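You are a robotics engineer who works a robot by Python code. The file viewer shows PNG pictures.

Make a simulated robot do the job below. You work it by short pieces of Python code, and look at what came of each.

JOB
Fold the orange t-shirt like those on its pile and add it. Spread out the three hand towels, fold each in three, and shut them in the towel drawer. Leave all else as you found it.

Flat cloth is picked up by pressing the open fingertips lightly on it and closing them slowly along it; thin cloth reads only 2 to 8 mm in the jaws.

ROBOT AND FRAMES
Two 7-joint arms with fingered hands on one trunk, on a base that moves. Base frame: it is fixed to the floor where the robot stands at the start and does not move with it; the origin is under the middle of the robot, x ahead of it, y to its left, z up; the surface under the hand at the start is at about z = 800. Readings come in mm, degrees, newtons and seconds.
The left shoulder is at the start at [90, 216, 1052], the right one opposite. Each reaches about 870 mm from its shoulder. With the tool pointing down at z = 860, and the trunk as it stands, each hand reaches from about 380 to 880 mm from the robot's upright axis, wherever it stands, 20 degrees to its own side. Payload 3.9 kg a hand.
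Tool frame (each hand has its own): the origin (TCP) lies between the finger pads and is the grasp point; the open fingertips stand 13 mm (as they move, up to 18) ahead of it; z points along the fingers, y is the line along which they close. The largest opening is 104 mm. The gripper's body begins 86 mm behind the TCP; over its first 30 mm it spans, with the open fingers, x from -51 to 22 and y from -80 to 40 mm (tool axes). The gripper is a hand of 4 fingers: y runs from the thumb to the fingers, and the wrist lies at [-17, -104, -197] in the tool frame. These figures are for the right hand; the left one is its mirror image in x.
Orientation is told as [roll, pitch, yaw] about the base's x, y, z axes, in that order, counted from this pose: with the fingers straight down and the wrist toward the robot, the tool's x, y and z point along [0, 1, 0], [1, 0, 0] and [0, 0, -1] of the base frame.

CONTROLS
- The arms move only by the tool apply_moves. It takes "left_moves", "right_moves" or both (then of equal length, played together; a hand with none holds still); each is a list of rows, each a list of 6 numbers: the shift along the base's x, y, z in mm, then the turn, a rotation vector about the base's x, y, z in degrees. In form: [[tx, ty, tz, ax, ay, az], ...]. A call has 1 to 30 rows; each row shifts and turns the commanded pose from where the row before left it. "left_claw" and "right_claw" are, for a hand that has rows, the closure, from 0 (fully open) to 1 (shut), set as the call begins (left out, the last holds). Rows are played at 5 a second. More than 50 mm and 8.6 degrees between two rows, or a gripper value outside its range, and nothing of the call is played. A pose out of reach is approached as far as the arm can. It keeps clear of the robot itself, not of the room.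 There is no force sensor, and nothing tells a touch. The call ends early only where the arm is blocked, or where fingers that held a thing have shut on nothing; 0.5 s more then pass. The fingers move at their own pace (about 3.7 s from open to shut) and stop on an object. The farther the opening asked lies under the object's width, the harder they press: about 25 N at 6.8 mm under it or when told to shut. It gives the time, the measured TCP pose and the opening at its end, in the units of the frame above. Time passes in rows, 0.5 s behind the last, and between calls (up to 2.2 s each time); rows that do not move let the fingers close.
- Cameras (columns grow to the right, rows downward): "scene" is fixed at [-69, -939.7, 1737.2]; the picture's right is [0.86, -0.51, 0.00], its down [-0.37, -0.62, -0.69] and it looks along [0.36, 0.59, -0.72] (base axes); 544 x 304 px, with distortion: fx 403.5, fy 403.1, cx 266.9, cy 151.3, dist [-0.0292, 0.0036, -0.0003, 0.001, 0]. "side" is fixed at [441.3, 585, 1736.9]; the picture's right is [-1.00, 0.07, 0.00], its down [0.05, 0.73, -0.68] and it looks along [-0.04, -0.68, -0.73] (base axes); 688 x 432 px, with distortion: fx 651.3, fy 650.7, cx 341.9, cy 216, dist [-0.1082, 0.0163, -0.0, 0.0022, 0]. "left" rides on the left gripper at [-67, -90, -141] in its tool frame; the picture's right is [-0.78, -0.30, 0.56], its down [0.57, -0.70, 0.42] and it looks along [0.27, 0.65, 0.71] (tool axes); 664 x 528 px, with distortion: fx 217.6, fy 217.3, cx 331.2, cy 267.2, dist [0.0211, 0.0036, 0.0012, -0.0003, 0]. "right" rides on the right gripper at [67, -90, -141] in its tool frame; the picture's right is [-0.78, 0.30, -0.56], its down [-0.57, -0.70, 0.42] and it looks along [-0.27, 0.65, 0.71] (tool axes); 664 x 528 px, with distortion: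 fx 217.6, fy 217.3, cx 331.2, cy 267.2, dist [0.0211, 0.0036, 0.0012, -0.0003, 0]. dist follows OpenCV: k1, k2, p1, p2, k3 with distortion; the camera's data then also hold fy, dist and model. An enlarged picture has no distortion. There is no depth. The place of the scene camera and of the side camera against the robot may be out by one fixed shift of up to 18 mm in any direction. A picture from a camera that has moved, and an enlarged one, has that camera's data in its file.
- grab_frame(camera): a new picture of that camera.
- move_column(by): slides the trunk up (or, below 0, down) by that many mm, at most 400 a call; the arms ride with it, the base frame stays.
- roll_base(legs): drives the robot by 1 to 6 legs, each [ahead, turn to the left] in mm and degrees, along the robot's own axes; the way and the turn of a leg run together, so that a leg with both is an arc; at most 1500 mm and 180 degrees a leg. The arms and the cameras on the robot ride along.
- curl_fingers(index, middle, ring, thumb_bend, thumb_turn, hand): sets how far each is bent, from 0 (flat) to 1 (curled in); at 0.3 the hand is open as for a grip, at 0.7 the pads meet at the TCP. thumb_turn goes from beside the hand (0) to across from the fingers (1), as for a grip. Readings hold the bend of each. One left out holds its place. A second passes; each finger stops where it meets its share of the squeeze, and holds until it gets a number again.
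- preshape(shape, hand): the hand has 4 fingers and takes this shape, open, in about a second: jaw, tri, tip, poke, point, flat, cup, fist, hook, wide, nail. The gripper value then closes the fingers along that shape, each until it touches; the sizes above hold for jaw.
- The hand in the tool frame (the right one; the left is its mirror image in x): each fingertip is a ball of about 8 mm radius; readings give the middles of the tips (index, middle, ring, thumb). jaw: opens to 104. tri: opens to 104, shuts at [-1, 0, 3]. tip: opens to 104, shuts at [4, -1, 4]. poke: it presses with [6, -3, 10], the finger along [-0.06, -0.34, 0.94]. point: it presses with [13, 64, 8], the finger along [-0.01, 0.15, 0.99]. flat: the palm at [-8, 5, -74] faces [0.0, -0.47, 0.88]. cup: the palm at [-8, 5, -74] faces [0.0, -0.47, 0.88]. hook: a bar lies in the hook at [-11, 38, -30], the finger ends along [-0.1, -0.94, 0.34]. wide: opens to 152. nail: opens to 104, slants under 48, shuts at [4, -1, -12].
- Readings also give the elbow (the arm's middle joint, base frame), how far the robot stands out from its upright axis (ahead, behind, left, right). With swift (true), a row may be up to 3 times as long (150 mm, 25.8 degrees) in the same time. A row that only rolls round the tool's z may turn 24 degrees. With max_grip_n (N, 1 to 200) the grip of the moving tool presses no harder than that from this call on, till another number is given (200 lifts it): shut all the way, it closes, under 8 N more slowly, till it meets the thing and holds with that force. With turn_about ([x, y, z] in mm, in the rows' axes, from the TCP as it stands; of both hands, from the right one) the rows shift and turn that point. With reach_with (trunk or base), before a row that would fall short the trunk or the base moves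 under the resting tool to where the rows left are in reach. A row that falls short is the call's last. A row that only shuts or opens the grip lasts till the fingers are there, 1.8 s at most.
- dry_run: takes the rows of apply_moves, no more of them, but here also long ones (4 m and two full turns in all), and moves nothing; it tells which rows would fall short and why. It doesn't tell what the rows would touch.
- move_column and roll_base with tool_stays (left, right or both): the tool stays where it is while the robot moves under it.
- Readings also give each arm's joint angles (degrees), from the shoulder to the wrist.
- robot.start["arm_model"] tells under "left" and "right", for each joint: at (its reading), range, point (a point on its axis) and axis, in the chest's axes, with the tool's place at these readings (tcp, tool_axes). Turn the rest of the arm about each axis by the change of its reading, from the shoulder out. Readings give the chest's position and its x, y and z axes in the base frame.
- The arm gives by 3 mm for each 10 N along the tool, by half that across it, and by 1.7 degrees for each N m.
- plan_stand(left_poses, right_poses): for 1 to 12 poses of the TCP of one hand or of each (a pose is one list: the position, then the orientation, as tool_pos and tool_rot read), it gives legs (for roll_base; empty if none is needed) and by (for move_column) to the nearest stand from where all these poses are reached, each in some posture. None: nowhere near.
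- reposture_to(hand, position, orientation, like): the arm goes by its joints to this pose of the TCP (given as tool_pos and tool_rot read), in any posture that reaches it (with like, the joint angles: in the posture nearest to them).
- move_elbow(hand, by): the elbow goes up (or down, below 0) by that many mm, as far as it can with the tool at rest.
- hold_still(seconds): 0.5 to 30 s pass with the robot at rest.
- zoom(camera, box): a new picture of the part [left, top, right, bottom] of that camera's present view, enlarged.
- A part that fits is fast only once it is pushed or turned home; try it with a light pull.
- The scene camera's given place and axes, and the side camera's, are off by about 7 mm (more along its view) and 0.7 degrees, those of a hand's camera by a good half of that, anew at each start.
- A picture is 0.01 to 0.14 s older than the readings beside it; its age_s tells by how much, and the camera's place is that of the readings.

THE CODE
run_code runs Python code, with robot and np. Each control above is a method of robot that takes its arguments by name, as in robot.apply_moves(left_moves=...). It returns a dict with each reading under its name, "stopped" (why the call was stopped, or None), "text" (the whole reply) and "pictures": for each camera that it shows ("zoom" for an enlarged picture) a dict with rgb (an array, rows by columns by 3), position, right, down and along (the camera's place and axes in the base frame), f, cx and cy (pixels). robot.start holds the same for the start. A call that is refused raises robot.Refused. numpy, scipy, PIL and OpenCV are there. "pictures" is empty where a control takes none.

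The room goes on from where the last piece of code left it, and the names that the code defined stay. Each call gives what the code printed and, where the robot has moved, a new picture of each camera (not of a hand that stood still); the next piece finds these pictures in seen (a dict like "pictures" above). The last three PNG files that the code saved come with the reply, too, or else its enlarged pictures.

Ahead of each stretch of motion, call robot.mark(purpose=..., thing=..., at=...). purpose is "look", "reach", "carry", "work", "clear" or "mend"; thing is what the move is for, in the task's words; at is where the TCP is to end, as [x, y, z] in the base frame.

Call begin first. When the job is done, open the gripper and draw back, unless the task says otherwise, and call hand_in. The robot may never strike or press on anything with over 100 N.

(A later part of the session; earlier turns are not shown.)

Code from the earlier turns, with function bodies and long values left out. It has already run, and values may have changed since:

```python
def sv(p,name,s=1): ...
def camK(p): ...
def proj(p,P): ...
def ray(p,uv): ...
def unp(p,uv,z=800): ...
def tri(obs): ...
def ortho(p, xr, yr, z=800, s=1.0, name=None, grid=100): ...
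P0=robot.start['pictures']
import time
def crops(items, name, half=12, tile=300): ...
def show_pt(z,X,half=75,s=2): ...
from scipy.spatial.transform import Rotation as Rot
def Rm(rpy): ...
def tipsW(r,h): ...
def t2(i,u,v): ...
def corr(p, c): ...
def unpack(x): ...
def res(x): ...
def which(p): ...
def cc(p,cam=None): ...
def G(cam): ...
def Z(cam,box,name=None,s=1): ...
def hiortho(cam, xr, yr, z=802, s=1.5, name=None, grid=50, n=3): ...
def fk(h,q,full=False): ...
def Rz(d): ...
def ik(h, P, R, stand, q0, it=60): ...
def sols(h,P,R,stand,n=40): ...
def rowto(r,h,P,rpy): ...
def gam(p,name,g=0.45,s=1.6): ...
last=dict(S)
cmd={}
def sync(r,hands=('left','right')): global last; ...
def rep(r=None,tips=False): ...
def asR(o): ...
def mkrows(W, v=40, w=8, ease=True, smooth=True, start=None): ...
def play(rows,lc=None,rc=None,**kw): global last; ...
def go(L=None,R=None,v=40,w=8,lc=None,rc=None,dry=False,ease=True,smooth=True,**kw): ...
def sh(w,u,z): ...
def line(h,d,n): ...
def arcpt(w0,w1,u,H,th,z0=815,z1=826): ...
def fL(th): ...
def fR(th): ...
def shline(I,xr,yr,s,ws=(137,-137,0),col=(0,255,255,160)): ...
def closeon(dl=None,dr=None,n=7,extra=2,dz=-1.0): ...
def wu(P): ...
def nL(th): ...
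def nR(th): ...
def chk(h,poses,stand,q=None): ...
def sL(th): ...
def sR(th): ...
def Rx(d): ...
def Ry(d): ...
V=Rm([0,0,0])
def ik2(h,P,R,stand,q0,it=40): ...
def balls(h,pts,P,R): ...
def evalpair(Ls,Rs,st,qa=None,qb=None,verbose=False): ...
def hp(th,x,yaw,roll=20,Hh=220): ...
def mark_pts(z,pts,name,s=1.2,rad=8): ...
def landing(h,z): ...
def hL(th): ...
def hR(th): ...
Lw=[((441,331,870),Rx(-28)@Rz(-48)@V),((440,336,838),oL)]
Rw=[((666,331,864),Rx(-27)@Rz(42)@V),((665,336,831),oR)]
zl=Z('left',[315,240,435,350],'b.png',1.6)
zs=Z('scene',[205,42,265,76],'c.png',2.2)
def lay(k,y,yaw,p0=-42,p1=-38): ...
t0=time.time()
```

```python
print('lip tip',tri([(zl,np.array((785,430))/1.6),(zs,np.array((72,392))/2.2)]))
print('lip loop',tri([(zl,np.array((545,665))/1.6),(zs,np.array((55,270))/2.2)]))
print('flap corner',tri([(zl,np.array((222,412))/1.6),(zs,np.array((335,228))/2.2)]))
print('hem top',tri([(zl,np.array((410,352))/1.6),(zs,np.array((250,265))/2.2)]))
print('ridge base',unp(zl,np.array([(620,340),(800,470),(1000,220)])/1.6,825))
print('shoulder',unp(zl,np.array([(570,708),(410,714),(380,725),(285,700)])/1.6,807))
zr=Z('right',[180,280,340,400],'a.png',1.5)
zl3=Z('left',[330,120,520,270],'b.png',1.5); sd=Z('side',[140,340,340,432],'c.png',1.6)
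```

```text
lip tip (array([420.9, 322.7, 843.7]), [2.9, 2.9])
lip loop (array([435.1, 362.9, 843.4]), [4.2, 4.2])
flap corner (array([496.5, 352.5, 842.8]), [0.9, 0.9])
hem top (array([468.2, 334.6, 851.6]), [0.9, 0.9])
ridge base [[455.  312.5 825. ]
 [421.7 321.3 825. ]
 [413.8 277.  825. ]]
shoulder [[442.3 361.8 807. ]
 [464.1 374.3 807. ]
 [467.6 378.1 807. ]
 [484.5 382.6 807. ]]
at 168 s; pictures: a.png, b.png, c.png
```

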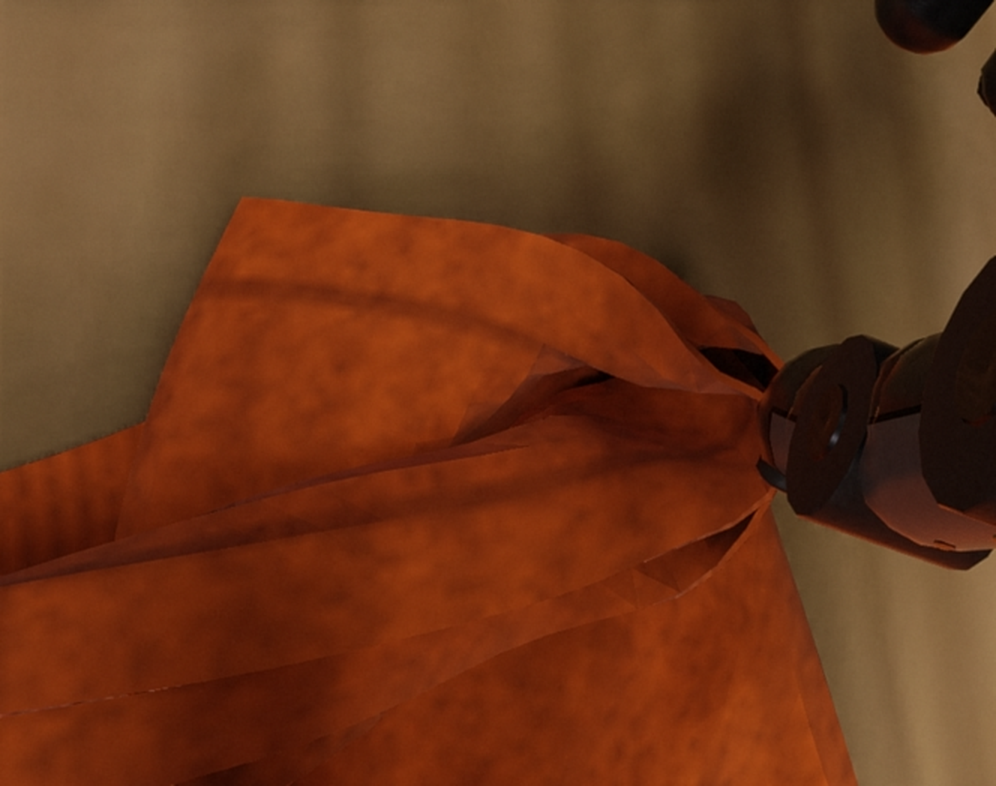

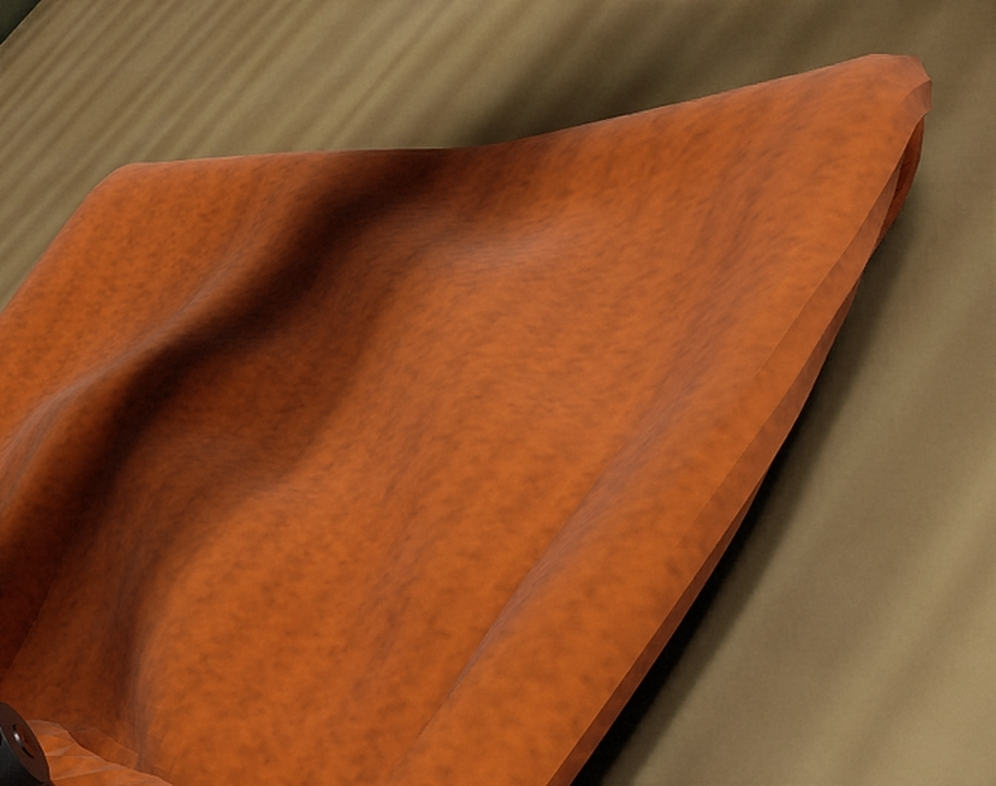

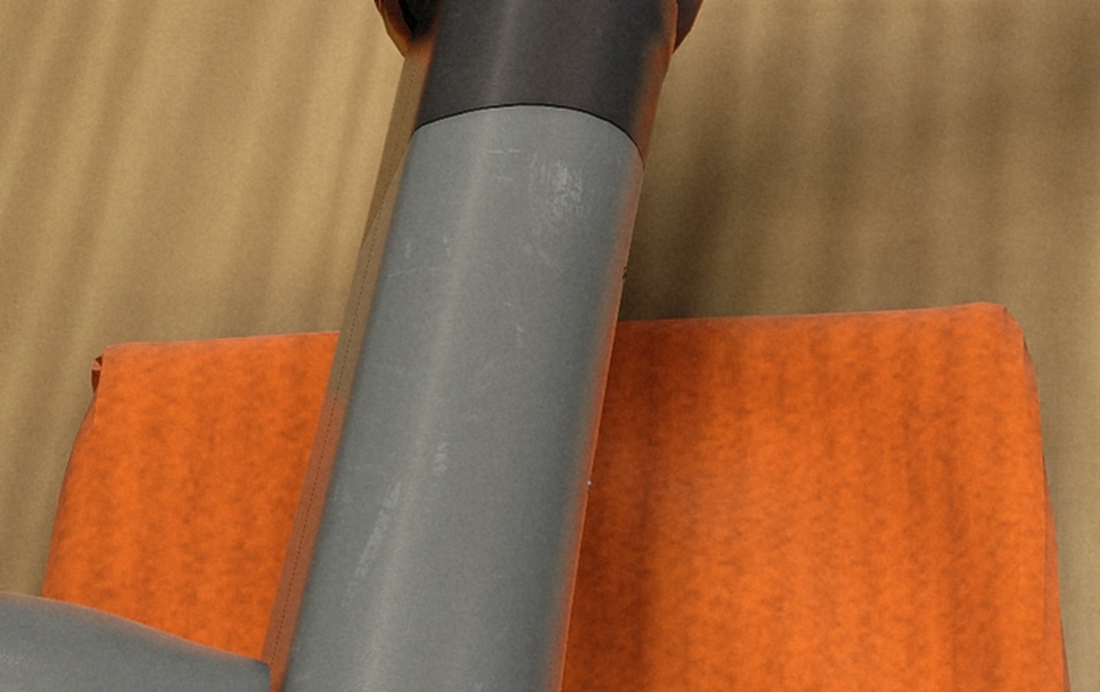

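```python
for cz in (1029,1110,1180):
  for st in ((0,29,38.5),(30,60,45),(10,80,50)):
    for p in (10,25,35):
        w,c,qa,qb=evalpair([((458,352,822),Rz(62)@Rm([0,p,0]))],[((658,345,816),Rz(52)@Rm([0,p,0]))],st+(cz,)); print(cz,st,p,round(w),round(c),qa.round(),qb.round())
```

```text
1029 (0, 29, 38.5) 10 21 47 [ 82.  36. -76. 104.  62. -94. 108.] [ 67.  46. -56.  79.  65. -71.  31.]
1029 (0, 29, 38.5) 25 23 46 [ 82.  35. -72.  96.  76. -92.  99.] [ 77.  34. -60.  54.  75. -83.  20.]
1029 (0, 29, 38.5) 35 1 30 [ 82.  34. -70.  88.  85. -92.  93.] [ 87.  21. -69.  26.  85. -87.   8.]
1029 (30, 60, 45) 10 21 47 [ 87.  28. -79. 106.  64. -94. 112.] [ 56.  65. -51. 100.  65. -72.  39.]
1029 (30, 60, 45) 25 24 49 [ 85.  29. -74.  98.  77. -91. 103.] [ 66.  57. -56.  84.  77. -84.  32.]
1029 (30, 60, 45) 35 24 50 [ 85.  28. -71.  91.  86. -91.  97.] [ 73.  50. -61.  70.  83. -91.  26.]
1029 (10, 80, 50) 10 22 47 [ 90.  16. -79.  95.  64. -93. 109.] [ 50.  77. -49. 104.  70. -67.  38.]
1029 (10, 80, 50) 25 24 49 [ 89.  16. -74.  87.  77. -91. 100.] [ 60.  68. -53.  88.  80. -82.  30.]
1029 (10, 80, 50) 35 24 50 [ 89.  15. -72.  79.  86. -91.  93.] [ 67.  61. -59.  76.  85. -90.  25.]
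1110 (0, 29, 38.5) 10 23 47 [ 71.  31. -77. 100.  49. -92. 107.] [ 61.  42. -59.  75.  59. -64.  31.]
1110 (0, 29, 38.5) 25 25 47 [ 71.  31. -72.  93.  65. -89.  98.] [ 71.  30. -60.  50.  70. -76.  18.]
1110 (0, 29, 38.5) 35 4 38 [ 72.  30. -70.  85.  75. -88.  92.] [ 80.  21. -71.  29.  84. -80.  10.]
1110 (30, 60, 45) 10 22 47 [ 75.  24. -81. 102.  50. -93. 111.] [ 50.  61. -55.  96.  58. -64.  40.]
1110 (30, 60, 45) 25 26 49 [ 74.  24. -75.  95.  65. -89. 102.] [ 59.  53. -58.  81.  71. -77.  31.]
1110 (30, 60, 45) 35 27 50 [ 74.  23. -72.  89.  75. -88.  95.] [ 65.  45. -61.  66.  77. -85.  25.]
1110 (10, 80, 50) 10 24 47 [ 78.  12. -81.  91.  51. -91. 108.] [ 43.  72. -51. 100.  62. -60.  39.]
1110 (10, 80, 50) 25 27 49 [ 78.  12. -76.  84.  66. -88.  99.] [ 53.  63. -54.  86.  74. -75.  30.]
1110 (10, 80, 50) 35 27 50 [ 79.  10. -73.  76.  75. -88.  92.] [ 60.  57. -58.  73.  79. -84.  24.]
1180 (0, 29, 38.5) 10 26 47 [ 60.  25. -76.  93.  38. -89. 104.] [ 57.  37. -60.  68.  55. -57.  29.]
1180 (0, 29, 38.5) 25 12 45 [ 63.  26. -72.  87.  55. -85.  96.] [ 68.  22. -60.  37.  68. -69.  13.]
1180 (0, 29, 38.5) 35 -4 42 [ 64.  25. -69.  80.  67. -85.  89.] [ 74.  19. -74.  29.  83. -73.  10.]
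1180 (30, 60, 45) 10 25 47 [ 63.  19. -81.  95.  38. -90. 107.] [ 46.  56. -58.  91.  53. -57.  40.]
1180 (30, 60, 45) 25 29 49 [ 65.  20. -76.  89.  55. -86.  99.] [ 55.  48. -60.  75.  67. -71.  30.]
1180 (30, 60, 45) 35 30 50 [ 66.  19. -73.  83.  66. -85.  92.] [ 61.  39. -61.  59.  73. -79.  22.]
1180 (10, 80, 50) 10 27 47 [ 67.   7. -82.  84.  39. -88. 105.] [ 39.  67. -55.  95.  56. -54.  40.]
1180 (10, 80, 50) 25 30 49 [ 69.   7. -77.  77.  56. -85.  96.] [ 49.  58. -57.  80.  69. -69.  29.]
1180 (10, 80, 50) 35 28 50 [ 71.   5. -74.  70.  67. -84.  89.] [ 55.  51. -59.  66.  76. -78.  22.]
at 168 s; pictures: none, as the robot has not moved
```

```python
def scoop(thumb_xy,yaw,gap,zf,dh):
    # thumb tip at thumb_xy; finger tips' centres at height zf; thumb dh higher
    yt=gap/2+8; p=np.degrees(np.arcsin(np.clip((dh-1.2)/(2*yt),-0.9,0.9)))
    R=Rz(yaw)@Rm([0,p,0]); th=R@np.array([0,-yt,3.0]); f=R@np.array([0,yt,4.2])
    return (np.array([thumb_xy[0]-th[0],thumb_xy[1]-th[1],zf-f[2]]),R)
robot.mark(purpose='reach',thing='folded orange t-shirt, open end',at=[458,352,820])
r=robot.roll_base(legs=[[40,7]]); sync(r); rep()
pl=scoop((445,308),68,72,811,16); pr=scoop((640,314),48,60,805,16); print(pl[0],pr[0])
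up=lambda p,d:(p[0]+[0,0,d],p[1])
Lw=[(pl[0]+[-15,30,80],Rz(20)@Rm([0,5,0])),up(pl,55)];Rw=[(pr[0]+[0,30,80],pr[1]),up(pr,55)]
print(evalpair(Lw,Rw,tuple(last['chest position'][:2])+(last['robot x, y, heading'][2],1029),verbose=True)[:2])
go(L=Lw,R=Rw,v=35,w=8.4,dry=True);
```

```text
t 169.1 stopped None base [28.4, 52.1, 45.6] chest [29.1, 54.1, 1028.6]
  left [425.2, 452.5, 895.5] [-6.6, -4.7, -27.4] gap 43.8 q [59, 42, -38, 102, 89, -75, -9] el [5, 541, 958]
  right [646.7, 476.9, 889.3] [-5.3, 5.9, 54.9] gap 43.5 q [75, 44, -58, 76, 61, -76, 35] el [518, 74, 1024]
[461.44 348.68 822.54] [665.33 342.13 816.52]
 L [446 379 903] [ 78  40 -62 114  61 -84  63] e0 elz1029 | R [665 372 897] [ 68  61 -52  91  71 -81  40] e0 elz1032 | m30 clr70
 L [461 349 878] [ 97  29 -79 103  74 -95 116] e0 elz1099 | R [665 342 872] [ 63  66 -52  98  71 -78  41] e0 elz1026 | m20 clr49
(np.float64(19.642340763343086), np.float64(49.063047529230246))
13 rows: every row is in reach
left fingertips at the last pose, as now bent (base frame): [[480.0, 372.0, 869.0], [462.0, 380.0, 868.0], [442.0, 388.0, 873.0], [450.0, 321.0, 880.0]]
right fingertips at the last pose, as now bent (base frame): [[678.0, 370.0, 862.0], [692.0, 356.0, 862.0], [709.0, 343.0, 866.0], [644.0, 319.0, 875.0]]
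at 169 s; pictures: scene, right, left, side
```

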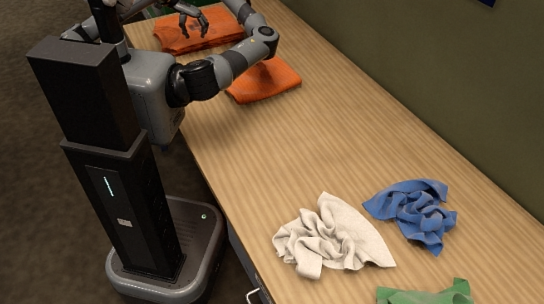

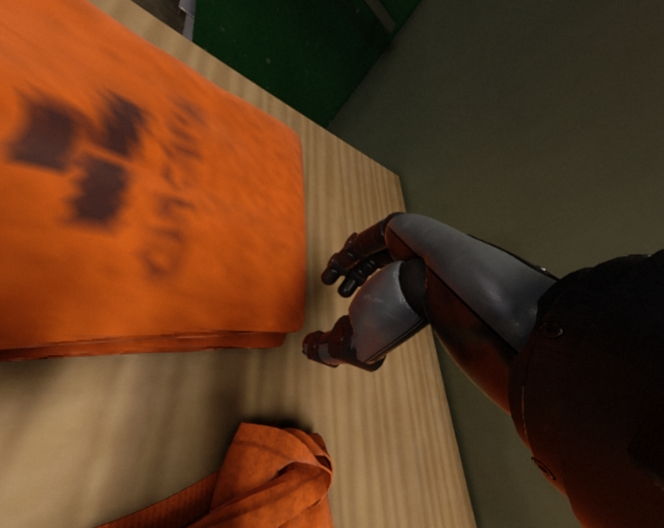

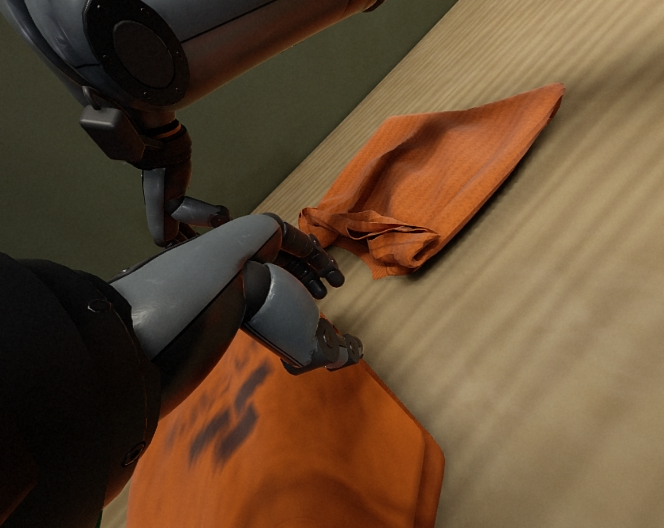

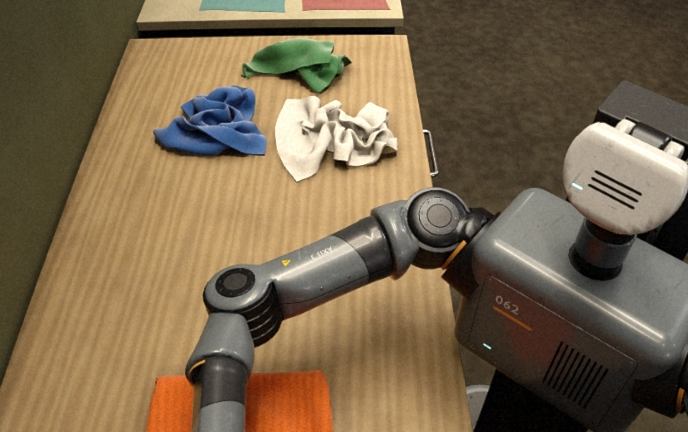

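```python
Rp=G('right');Lp=G('left'); pileR,pileL=Rp,Lp
ortho(Rp,(400,750),(250,800),z=838,s=1.6,grid=50,name='a.png')
zl=Z('left',[285,180,465,300],'b.png',1.6)
print('pile corner',tri([(Rp,(303,329)),(cc(P0['left'],'left'),(197,428))]))
r=go(L=Lw,R=Rw,v=35,w=8.4,lc=1-72/104,rc=1-60/104); rep(tips=True)
zr=Z('right',[200,220,420,420],'c.png',1.3)
```

```text
pile corner (array([654.4, 464.3, 842.1]), [5.1, 5.1])
t 172.2 stopped None base [28.4, 52.1, 45.7] chest [28.9, 54.4, 1028.5]
  left [460.4, 349.2, 877.2] [-0.1, 9.8, 68.3] gap 72.0 q [88, 25, -70, 103, 66, -104, 113] el [129, 488, 1049]
     bend [0.43, 0.43, 0.42, 0.42, 0.99] tips [[-10.7, 43.4, 3.5], [10.9, 43.6, 4.7], [33.2, 43.6, 0.1], [-0.3, -45.6, 2.7]] cmd [461.4 348.7 877.5]
  right [664.8, 342.5, 871.5] [-0.3, 11.2, 48.2] gap 59.8 q [61, 65, -49, 98, 69, -79, 41] el [538, -48, 1017]
     bend [0.47, 0.47, 0.47, 0.47, 0.99] tips [[10.0, 38.1, 3.8], [-11.0, 38.7, 4.0], [-33.2, 36.7, 0.4], [0.7, -39.1, 3.2]] cmd [665.3 342.1 871.5]
at 172 s; pictures: scene, right, left, side, a.png, b.png, c.png
```

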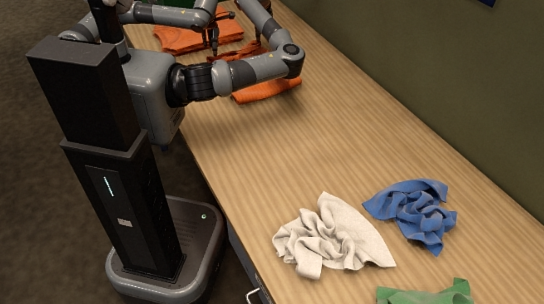

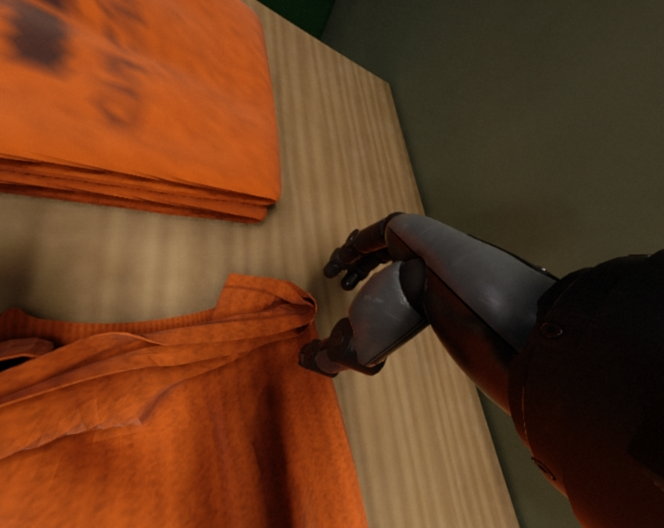

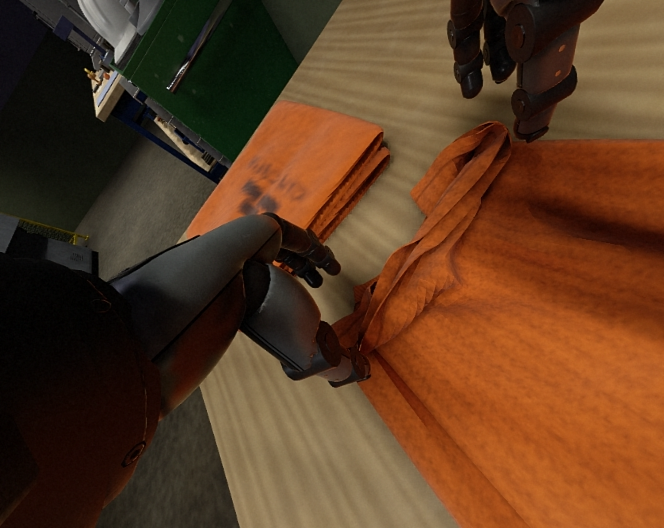

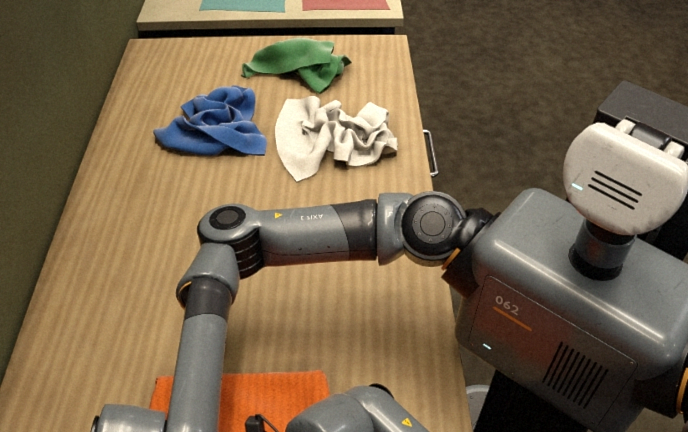

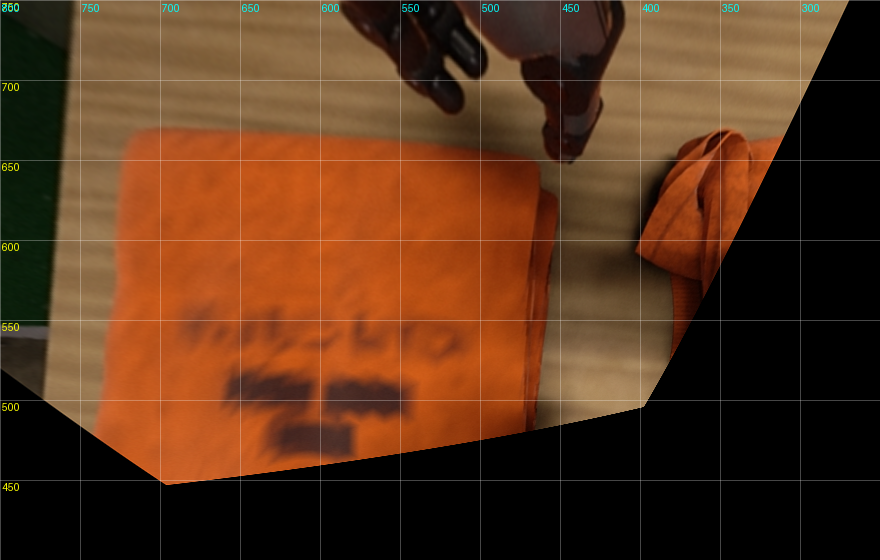

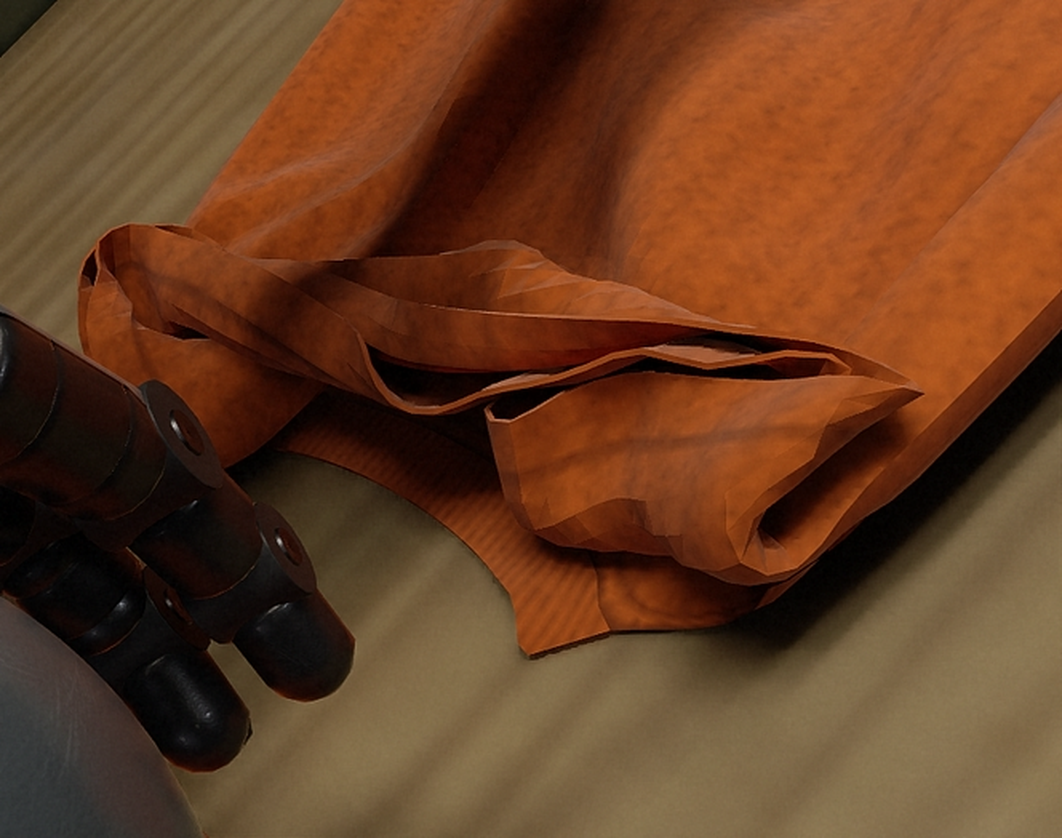

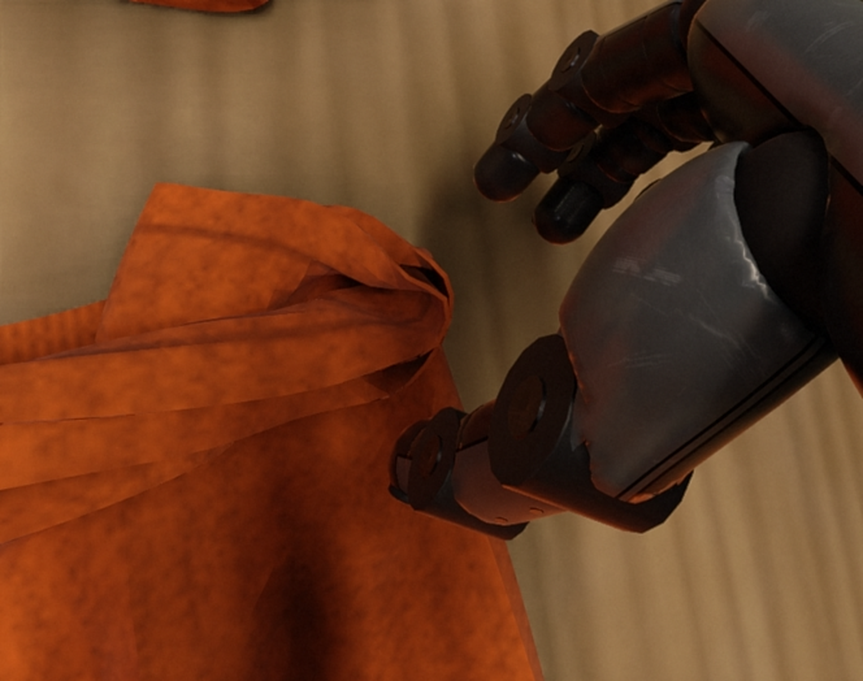

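```python
zl=Z('left',[290,230,470,420]); zr=Z('right',[220,220,400,400])
TL=tipsW(last,'left'); TL[:,2]-=55; TR=tipsW(last,'right'); TR[:,2]-=55
TL[3,2]=838; TR[3,2]=830
mark_pts(zl,TL,'a.png',1.5); mark_pts(zr,TR,'b.png',1.5)
```

```text
at 172 s; pictures: a.png, b.png
```

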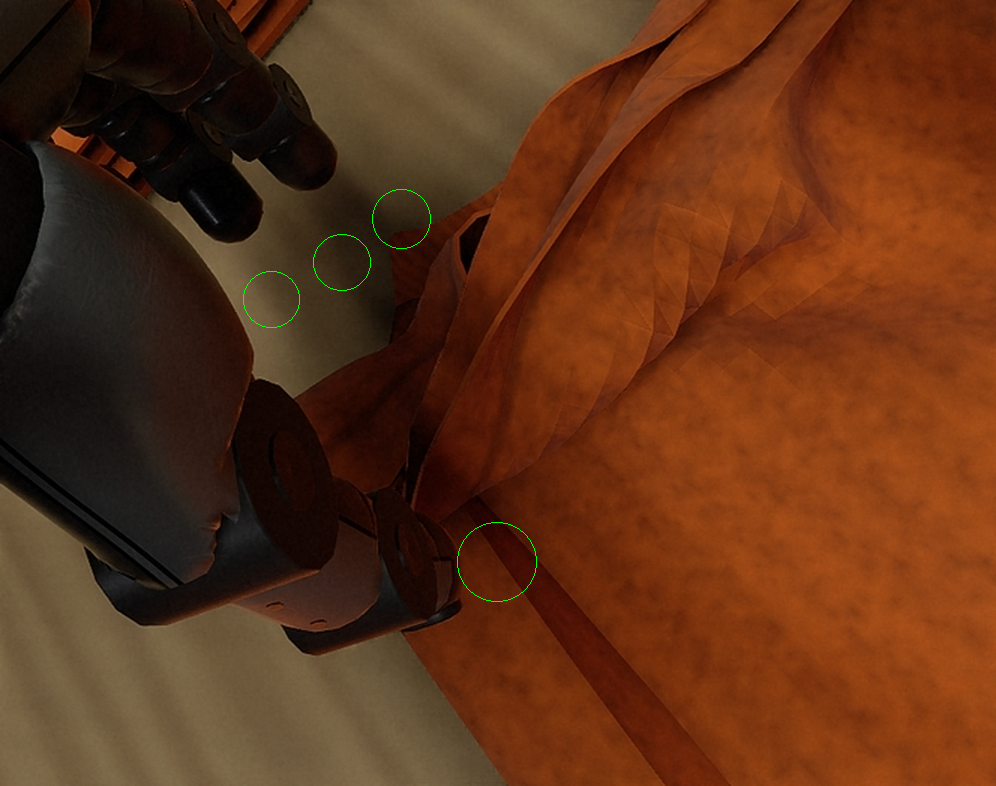

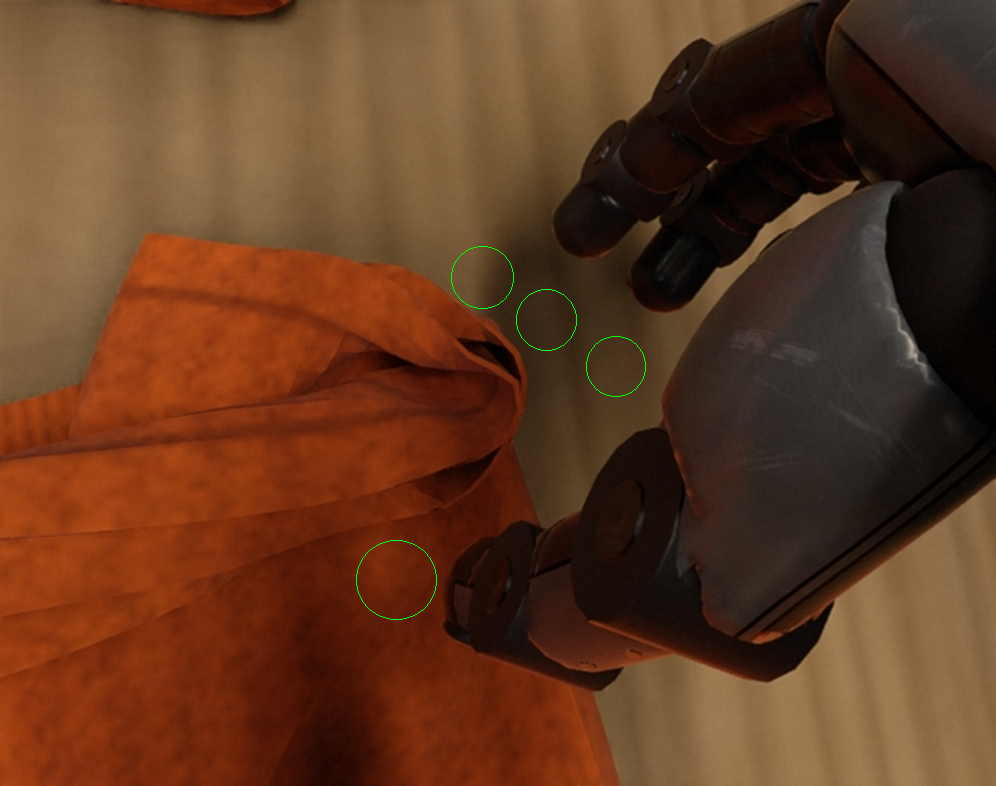

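```python
pl=scoop((445,310),68,72,809,16); pr=scoop((640,315),48,60,803,16)
r=go(L=[up(pl,15),pl],R=[up(pr,15),pr],v=16); rep(tips=True)
print(tipsW(last,'left'),tipsW(last,'right'))
zl=Z('left',[290,230,470,420],'a.png',1.2); zr=Z('right',[220,220,400,400],'b.png',1.2); zl2=Z('left',[400,90,580,230],'c.png',1.2)
```

```text
t 173.6 stopped None base [28.4, 52.1, 45.7] chest [28.2, 54.1, 1031.5]
  left [461.3, 351.8, 823.1] [-0.2, 9.4, 68.1] gap 71.8 q [86, 25, -78, 103, 63, -97, 116] el [127, 490, 1040]
     bend [0.43, 0.43, 0.42, 0.42, 0.99] tips [[-10.7, 43.4, 3.5], [10.9, 43.6, 4.7], [33.2, 43.6, 0.1], [-0.3, -45.6, 2.7]] cmd [461.4 350.7 820.5]
  right [665.4, 344.0, 817.2] [-0.3, 10.8, 48.1] gap 59.8 q [56, 64, -51, 97, 64, -73, 42] el [535, -51, 997]
     bend [0.47, 0.47, 0.47, 0.47, 0.99] tips [[10.1, 36.0, 4.3], [-11.0, 38.7, 4.0], [-33.2, 36.7, 0.4], [0.7, -39.1, 3.2]] cmd [665.3 343.1 814.5]
[[487.   387.01 812.6 ]
 [466.96 395.05 811.3 ]
 [446.53 404.06 815.77]
 [444.64 309.53 827.88]] [[680.97 376.44 806.18]
 [698.5  364.38 806.08]
 [714.16 348.63 810.1 ]
 [638.84 315.42 821.38]]
at 174 s; pictures: scene, right, left, side, a.png, b.png, c.png
```

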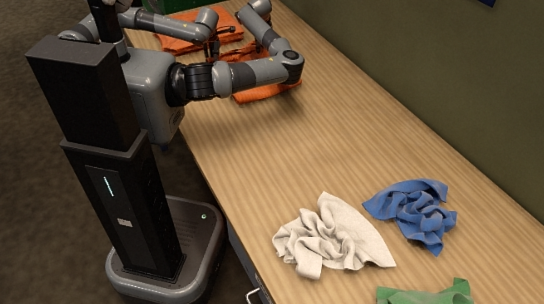

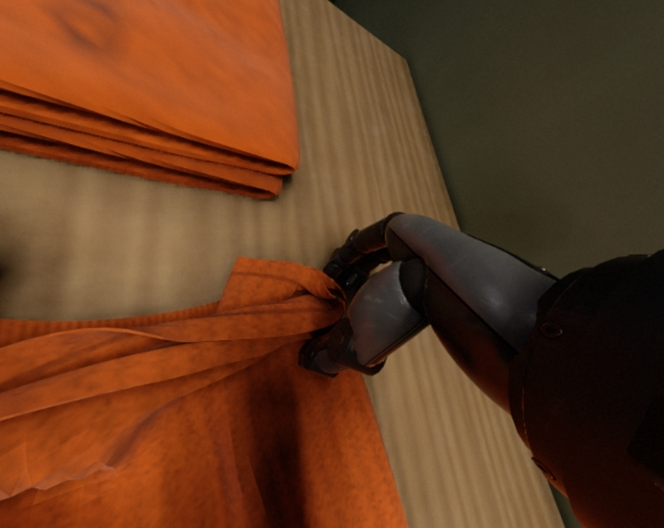

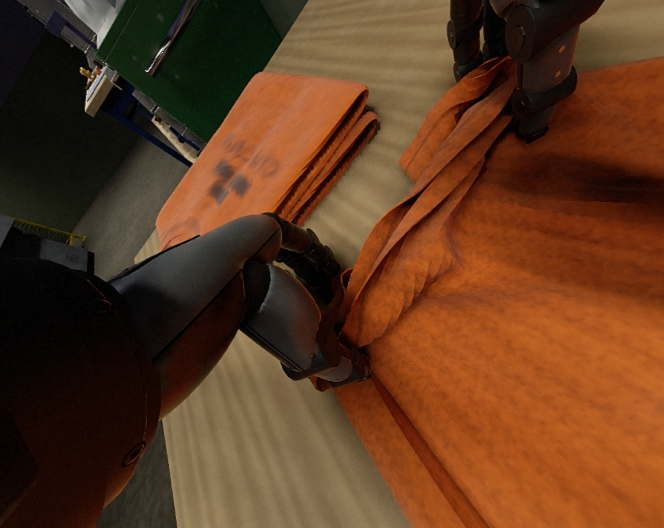

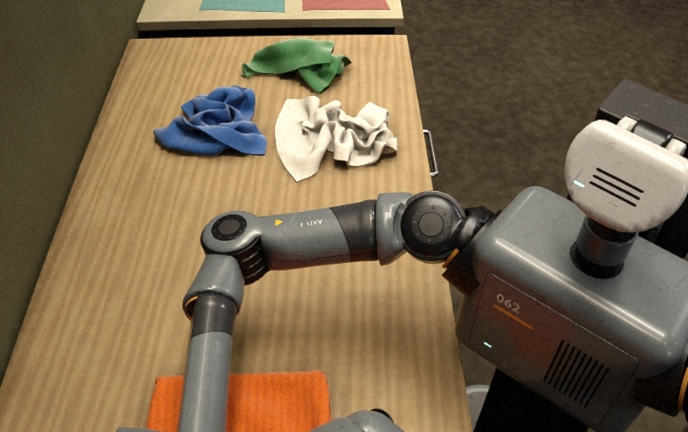

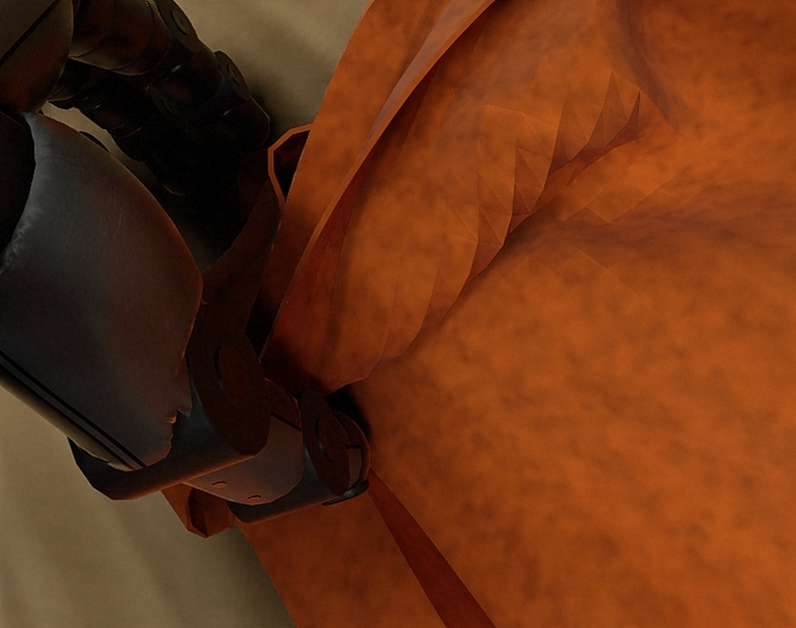

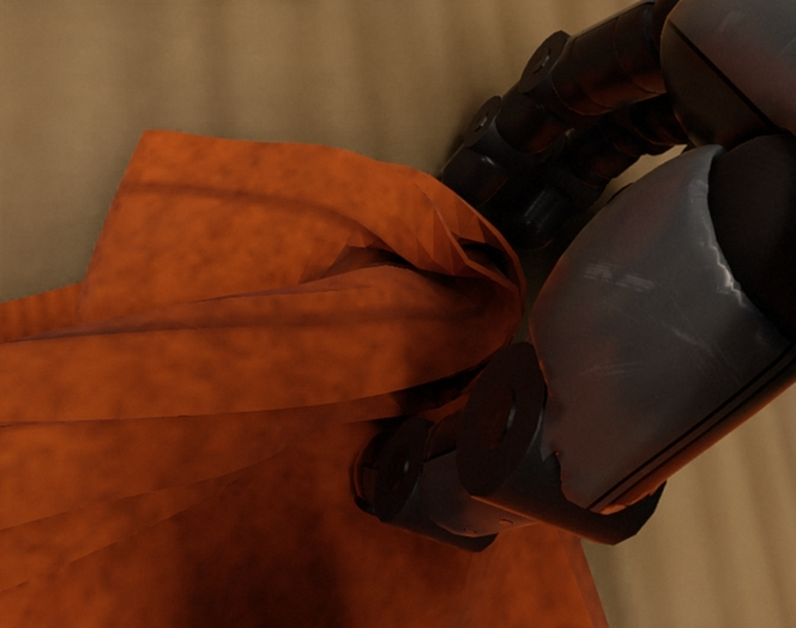

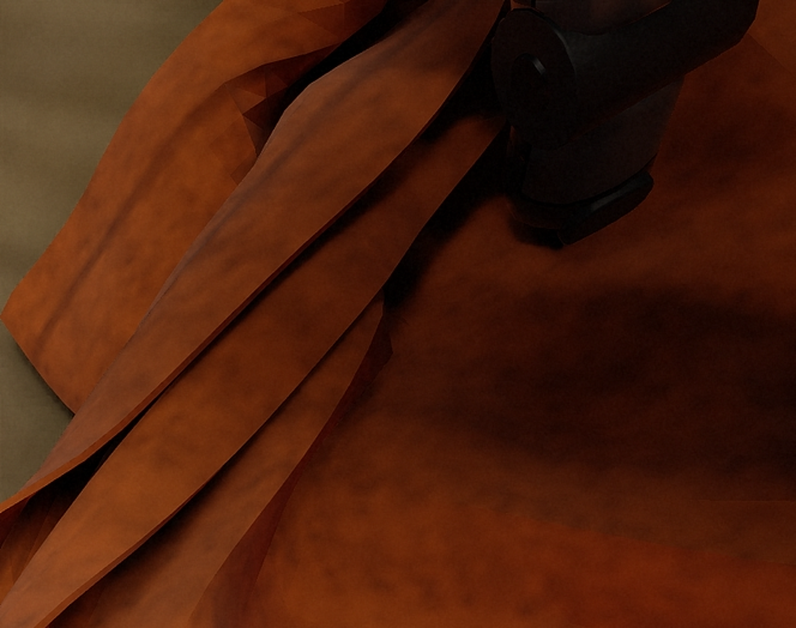

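```python
def adv(p,yaw,d): return (p[0]+d*np.cos(np.radians(yaw)),p[1]+d*np.sin(np.radians(yaw)))
def timed(L=None,R=None,n=4,extra=0,**kw):
    rows={}
    for h,p in (('left',L),('right',R)):
        if p is None: continue
        d=(np.array(p[0],float)-cmd[h][0])/n; rv=np.degrees(Rot.from_matrix(asR(p[1])@cmd[h][1].T).as_rotvec())/n
        rows[h]=np.r_[np.tile(np.r_[d,rv],(n,1)),np.zeros((extra,6))]
    return play(rows,**kw)
robot.mark(purpose='work',thing='folded orange t-shirt: grip all layers',at=[455,335,818])
tL=(445,310);tR=(640,315)
r=timed(scoop(adv(tL,68,12),68,42,809,14),scoop(adv(tR,48,8),48,36,803.5,14),n=4,lc=1-42/104,rc=1-36/104); rep(); print(tipsW(last,'left')[:,2],tipsW(last,'right')[:,2])
r=timed(scoop(adv(tL,68,18),68,20,809,12),scoop(adv(tR,48,12),48,18,803.5,12),n=3,lc=1-20/104,rc=1-18/104); rep(tips=True); print(tipsW(last,'left')[:,2],tipsW(last,'right')[:,2])
zl=Z('left',[290,230,470,420],'a.png',1.2); zr=Z('right',[220,220,400,400],'b.png',1.2)
```

```text
t 175.0 stopped None base [28.4, 52.1, 45.7] chest [29.1, 54.7, 1031.1]
  left [460.1, 348.3, 819.2] [-0.1, 12.6, 67.9] gap 29.2 q [85, 25, -77, 102, 65, -96, 115] el [126, 491, 1036]
  right [662.3, 340.8, 814.0] [0.2, 14.4, 48.1] gap 20.0 q [57, 63, -51, 95, 67, -76, 41] el [535, -45, 998]
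[814.23 811.4  813.6  823.01] [807.98 807.14 810.35 816.05]
t 176.2 stopped None base [28.4, 52.1, 45.7] chest [28.8, 54.8, 1031.3]
  left [458.1, 345.2, 818.7] [0.2, 17.2, 68.2] gap 10.8 q [84, 25, -75, 100, 68, -96, 113] el [124, 492, 1031]
     bend [0.68, 0.68, 0.7, 0.66, 1.0] tips [[-7.6, 11.7, 3.2], [10.6, 11.2, 2.4], [30.6, 8.0, 0.6], [-1.1, -11.6, 1.7]] cmd [458.5 343.4 818.4]
  right [659.1, 338.0, 814.3] [-0.2, 18.6, 48.0] gap 15.5 q [59, 61, -52, 92, 70, -80, 39] el [536, -33, 1000]
     bend [0.65, 0.65, 0.68, 0.65, 1.0] tips [[9.0, 13.6, 4.1], [-11.2, 15.4, 3.0], [-30.3, 10.0, -0.5], [0.0, -13.7, 2.1]] cmd [659.5 336.6 812.9]
[812.16 813.13 815.86 820.5 ] [806.05 806.58 811.68 816.68]
at 177 s; pictures: scene, right, left, side, a.png, b.png
```

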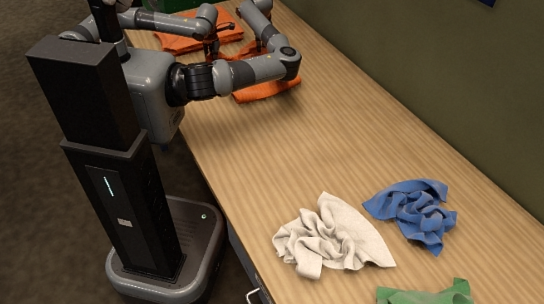

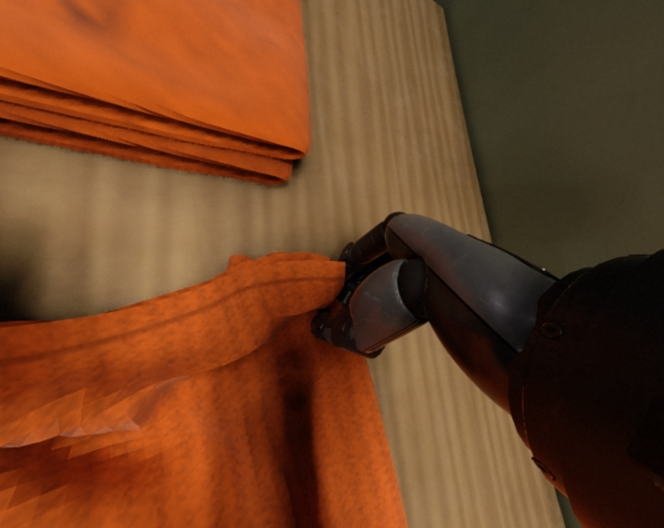

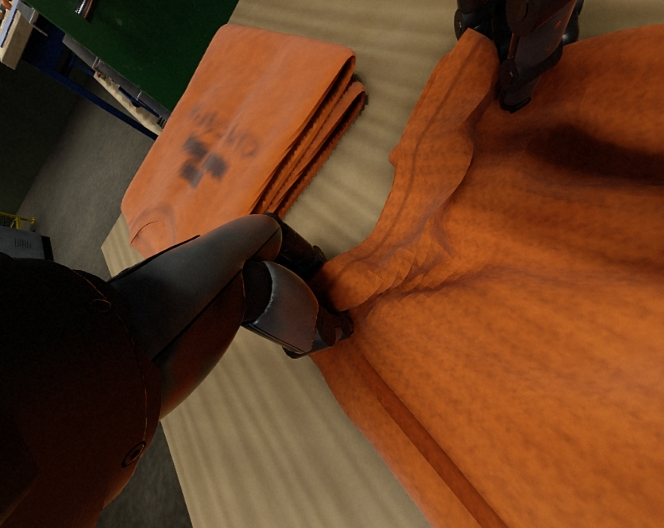

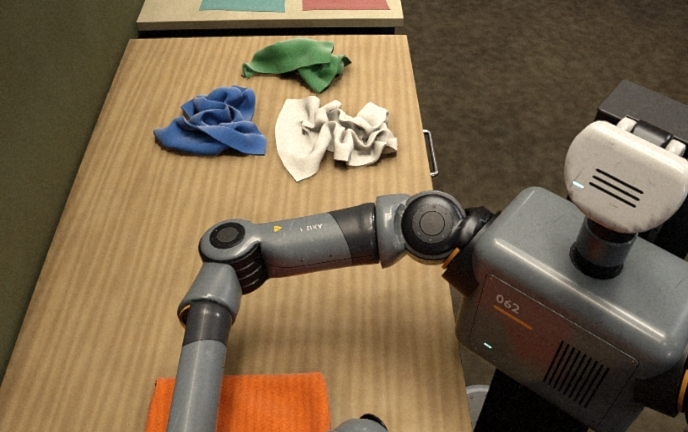

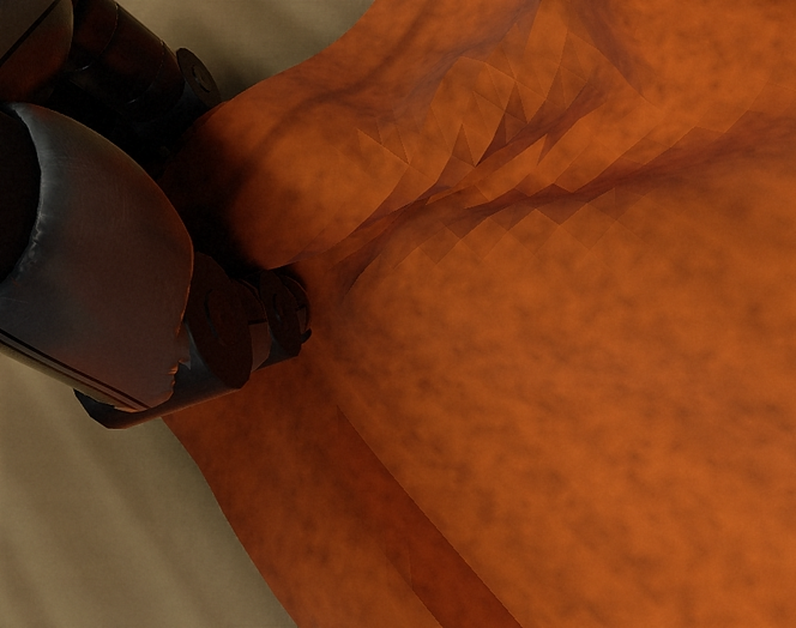

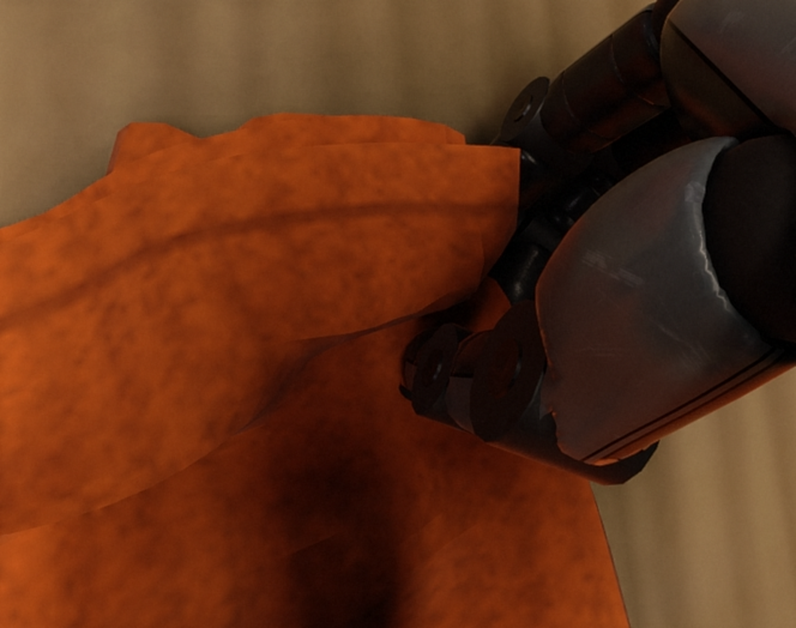

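```python
pl2=(cmd['left'][0]+[0,0,-0.5],Rz(68)@Rm([0,20,0])); pr2=(cmd['right'][0],Rz(48)@Rm([0,21,0]))
r=timed(pl2,pr2,n=2,extra=3,lc=1,rc=1); rep(tips=True)
robot.mark(purpose='carry',thing='folded orange t-shirt, to its pile',at=[335,703,865])
Lw=[(cmd['left'][0]+[0,-4,25],None),(cmd['left'][0]+[0,-14,75],Rz(66)@Rm([0,10,0]))];Rw=[(cmd['right'][0]+[0,-4,25],None),(cmd['right'][0]+[0,-14,78],Rz(50)@Rm([0,10,0]))]
r=go(L=Lw,R=Rw,v=16); rep(tips=True)
zs=Z('scene',[195,20,315,110],'a.png',2); zr=Z('right',[0,150,420,528],'b.png',1.3)
```

```text
t 178.3 stopped None base [28.4, 52.1, 45.7] chest [28.7, 54.5, 1031.2]
  left [458.2, 344.9, 818.3] [0.1, 20.1, 68.2] gap 2.5 q [83, 26, -73, 99, 70, -96, 111] el [123, 493, 1028]
     bend [0.7, 0.7, 0.71, 0.68, 1.0] tips [[-7.3, 8.6, 3.3], [10.4, 7.5, 3.7], [30.2, 3.0, 0.9], [0.9, -8.7, 2.0]] cmd [458.5 343.4 817.9]
  right [658.5, 337.1, 813.3] [-0.2, 21.0, 47.9] gap 5.2 q [60, 59, -52, 90, 71, -82, 38] el [535, -24, 1000]
     bend [0.69, 0.68, 0.71, 0.69, 1.0] tips [[8.2, 9.7, 4.1], [-11.7, 11.3, 4.9], [-30.1, 5.9, 0.1], [-0.4, -4.0, 0.0]] cmd [659.5 336.6 812.9]
t 180.0 stopped None base [28.4, 52.1, 45.7] chest [29.2, 54.5, 1028.5]
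  left [457.9, 330.6, 892.8] [0.0, 9.9, 66.1] gap 1.5 q [92, 26, -71, 104, 70, -103, 114] el [133, 484, 1072]
     bend [0.7, 0.7, 0.71, 0.68, 1.0] tips [[-7.0, 8.2, 3.8], [10.4, 7.5, 3.7], [30.1, 2.6, 0.9], [0.9, -8.7, 2.0]] cmd [458.5 329.4 892.9]
  right [659.1, 323.0, 890.5] [-0.2, 10.0, 49.8] gap 4.0 q [59, 70, -45, 103, 71, -80, 40] el [536, -71, 1023]
     bend [0.68, 0.68, 0.71, 0.69, 1.0] tips [[8.2, 9.7, 4.1], [-10.5, 10.2, 3.4], [-29.6, 4.3, 0.0], [-0.6, -4.0, -0.3]] cmd [659.5 322.6 890.9]
at 180 s; pictures: scene, right, left, side, a.png, b.png
```

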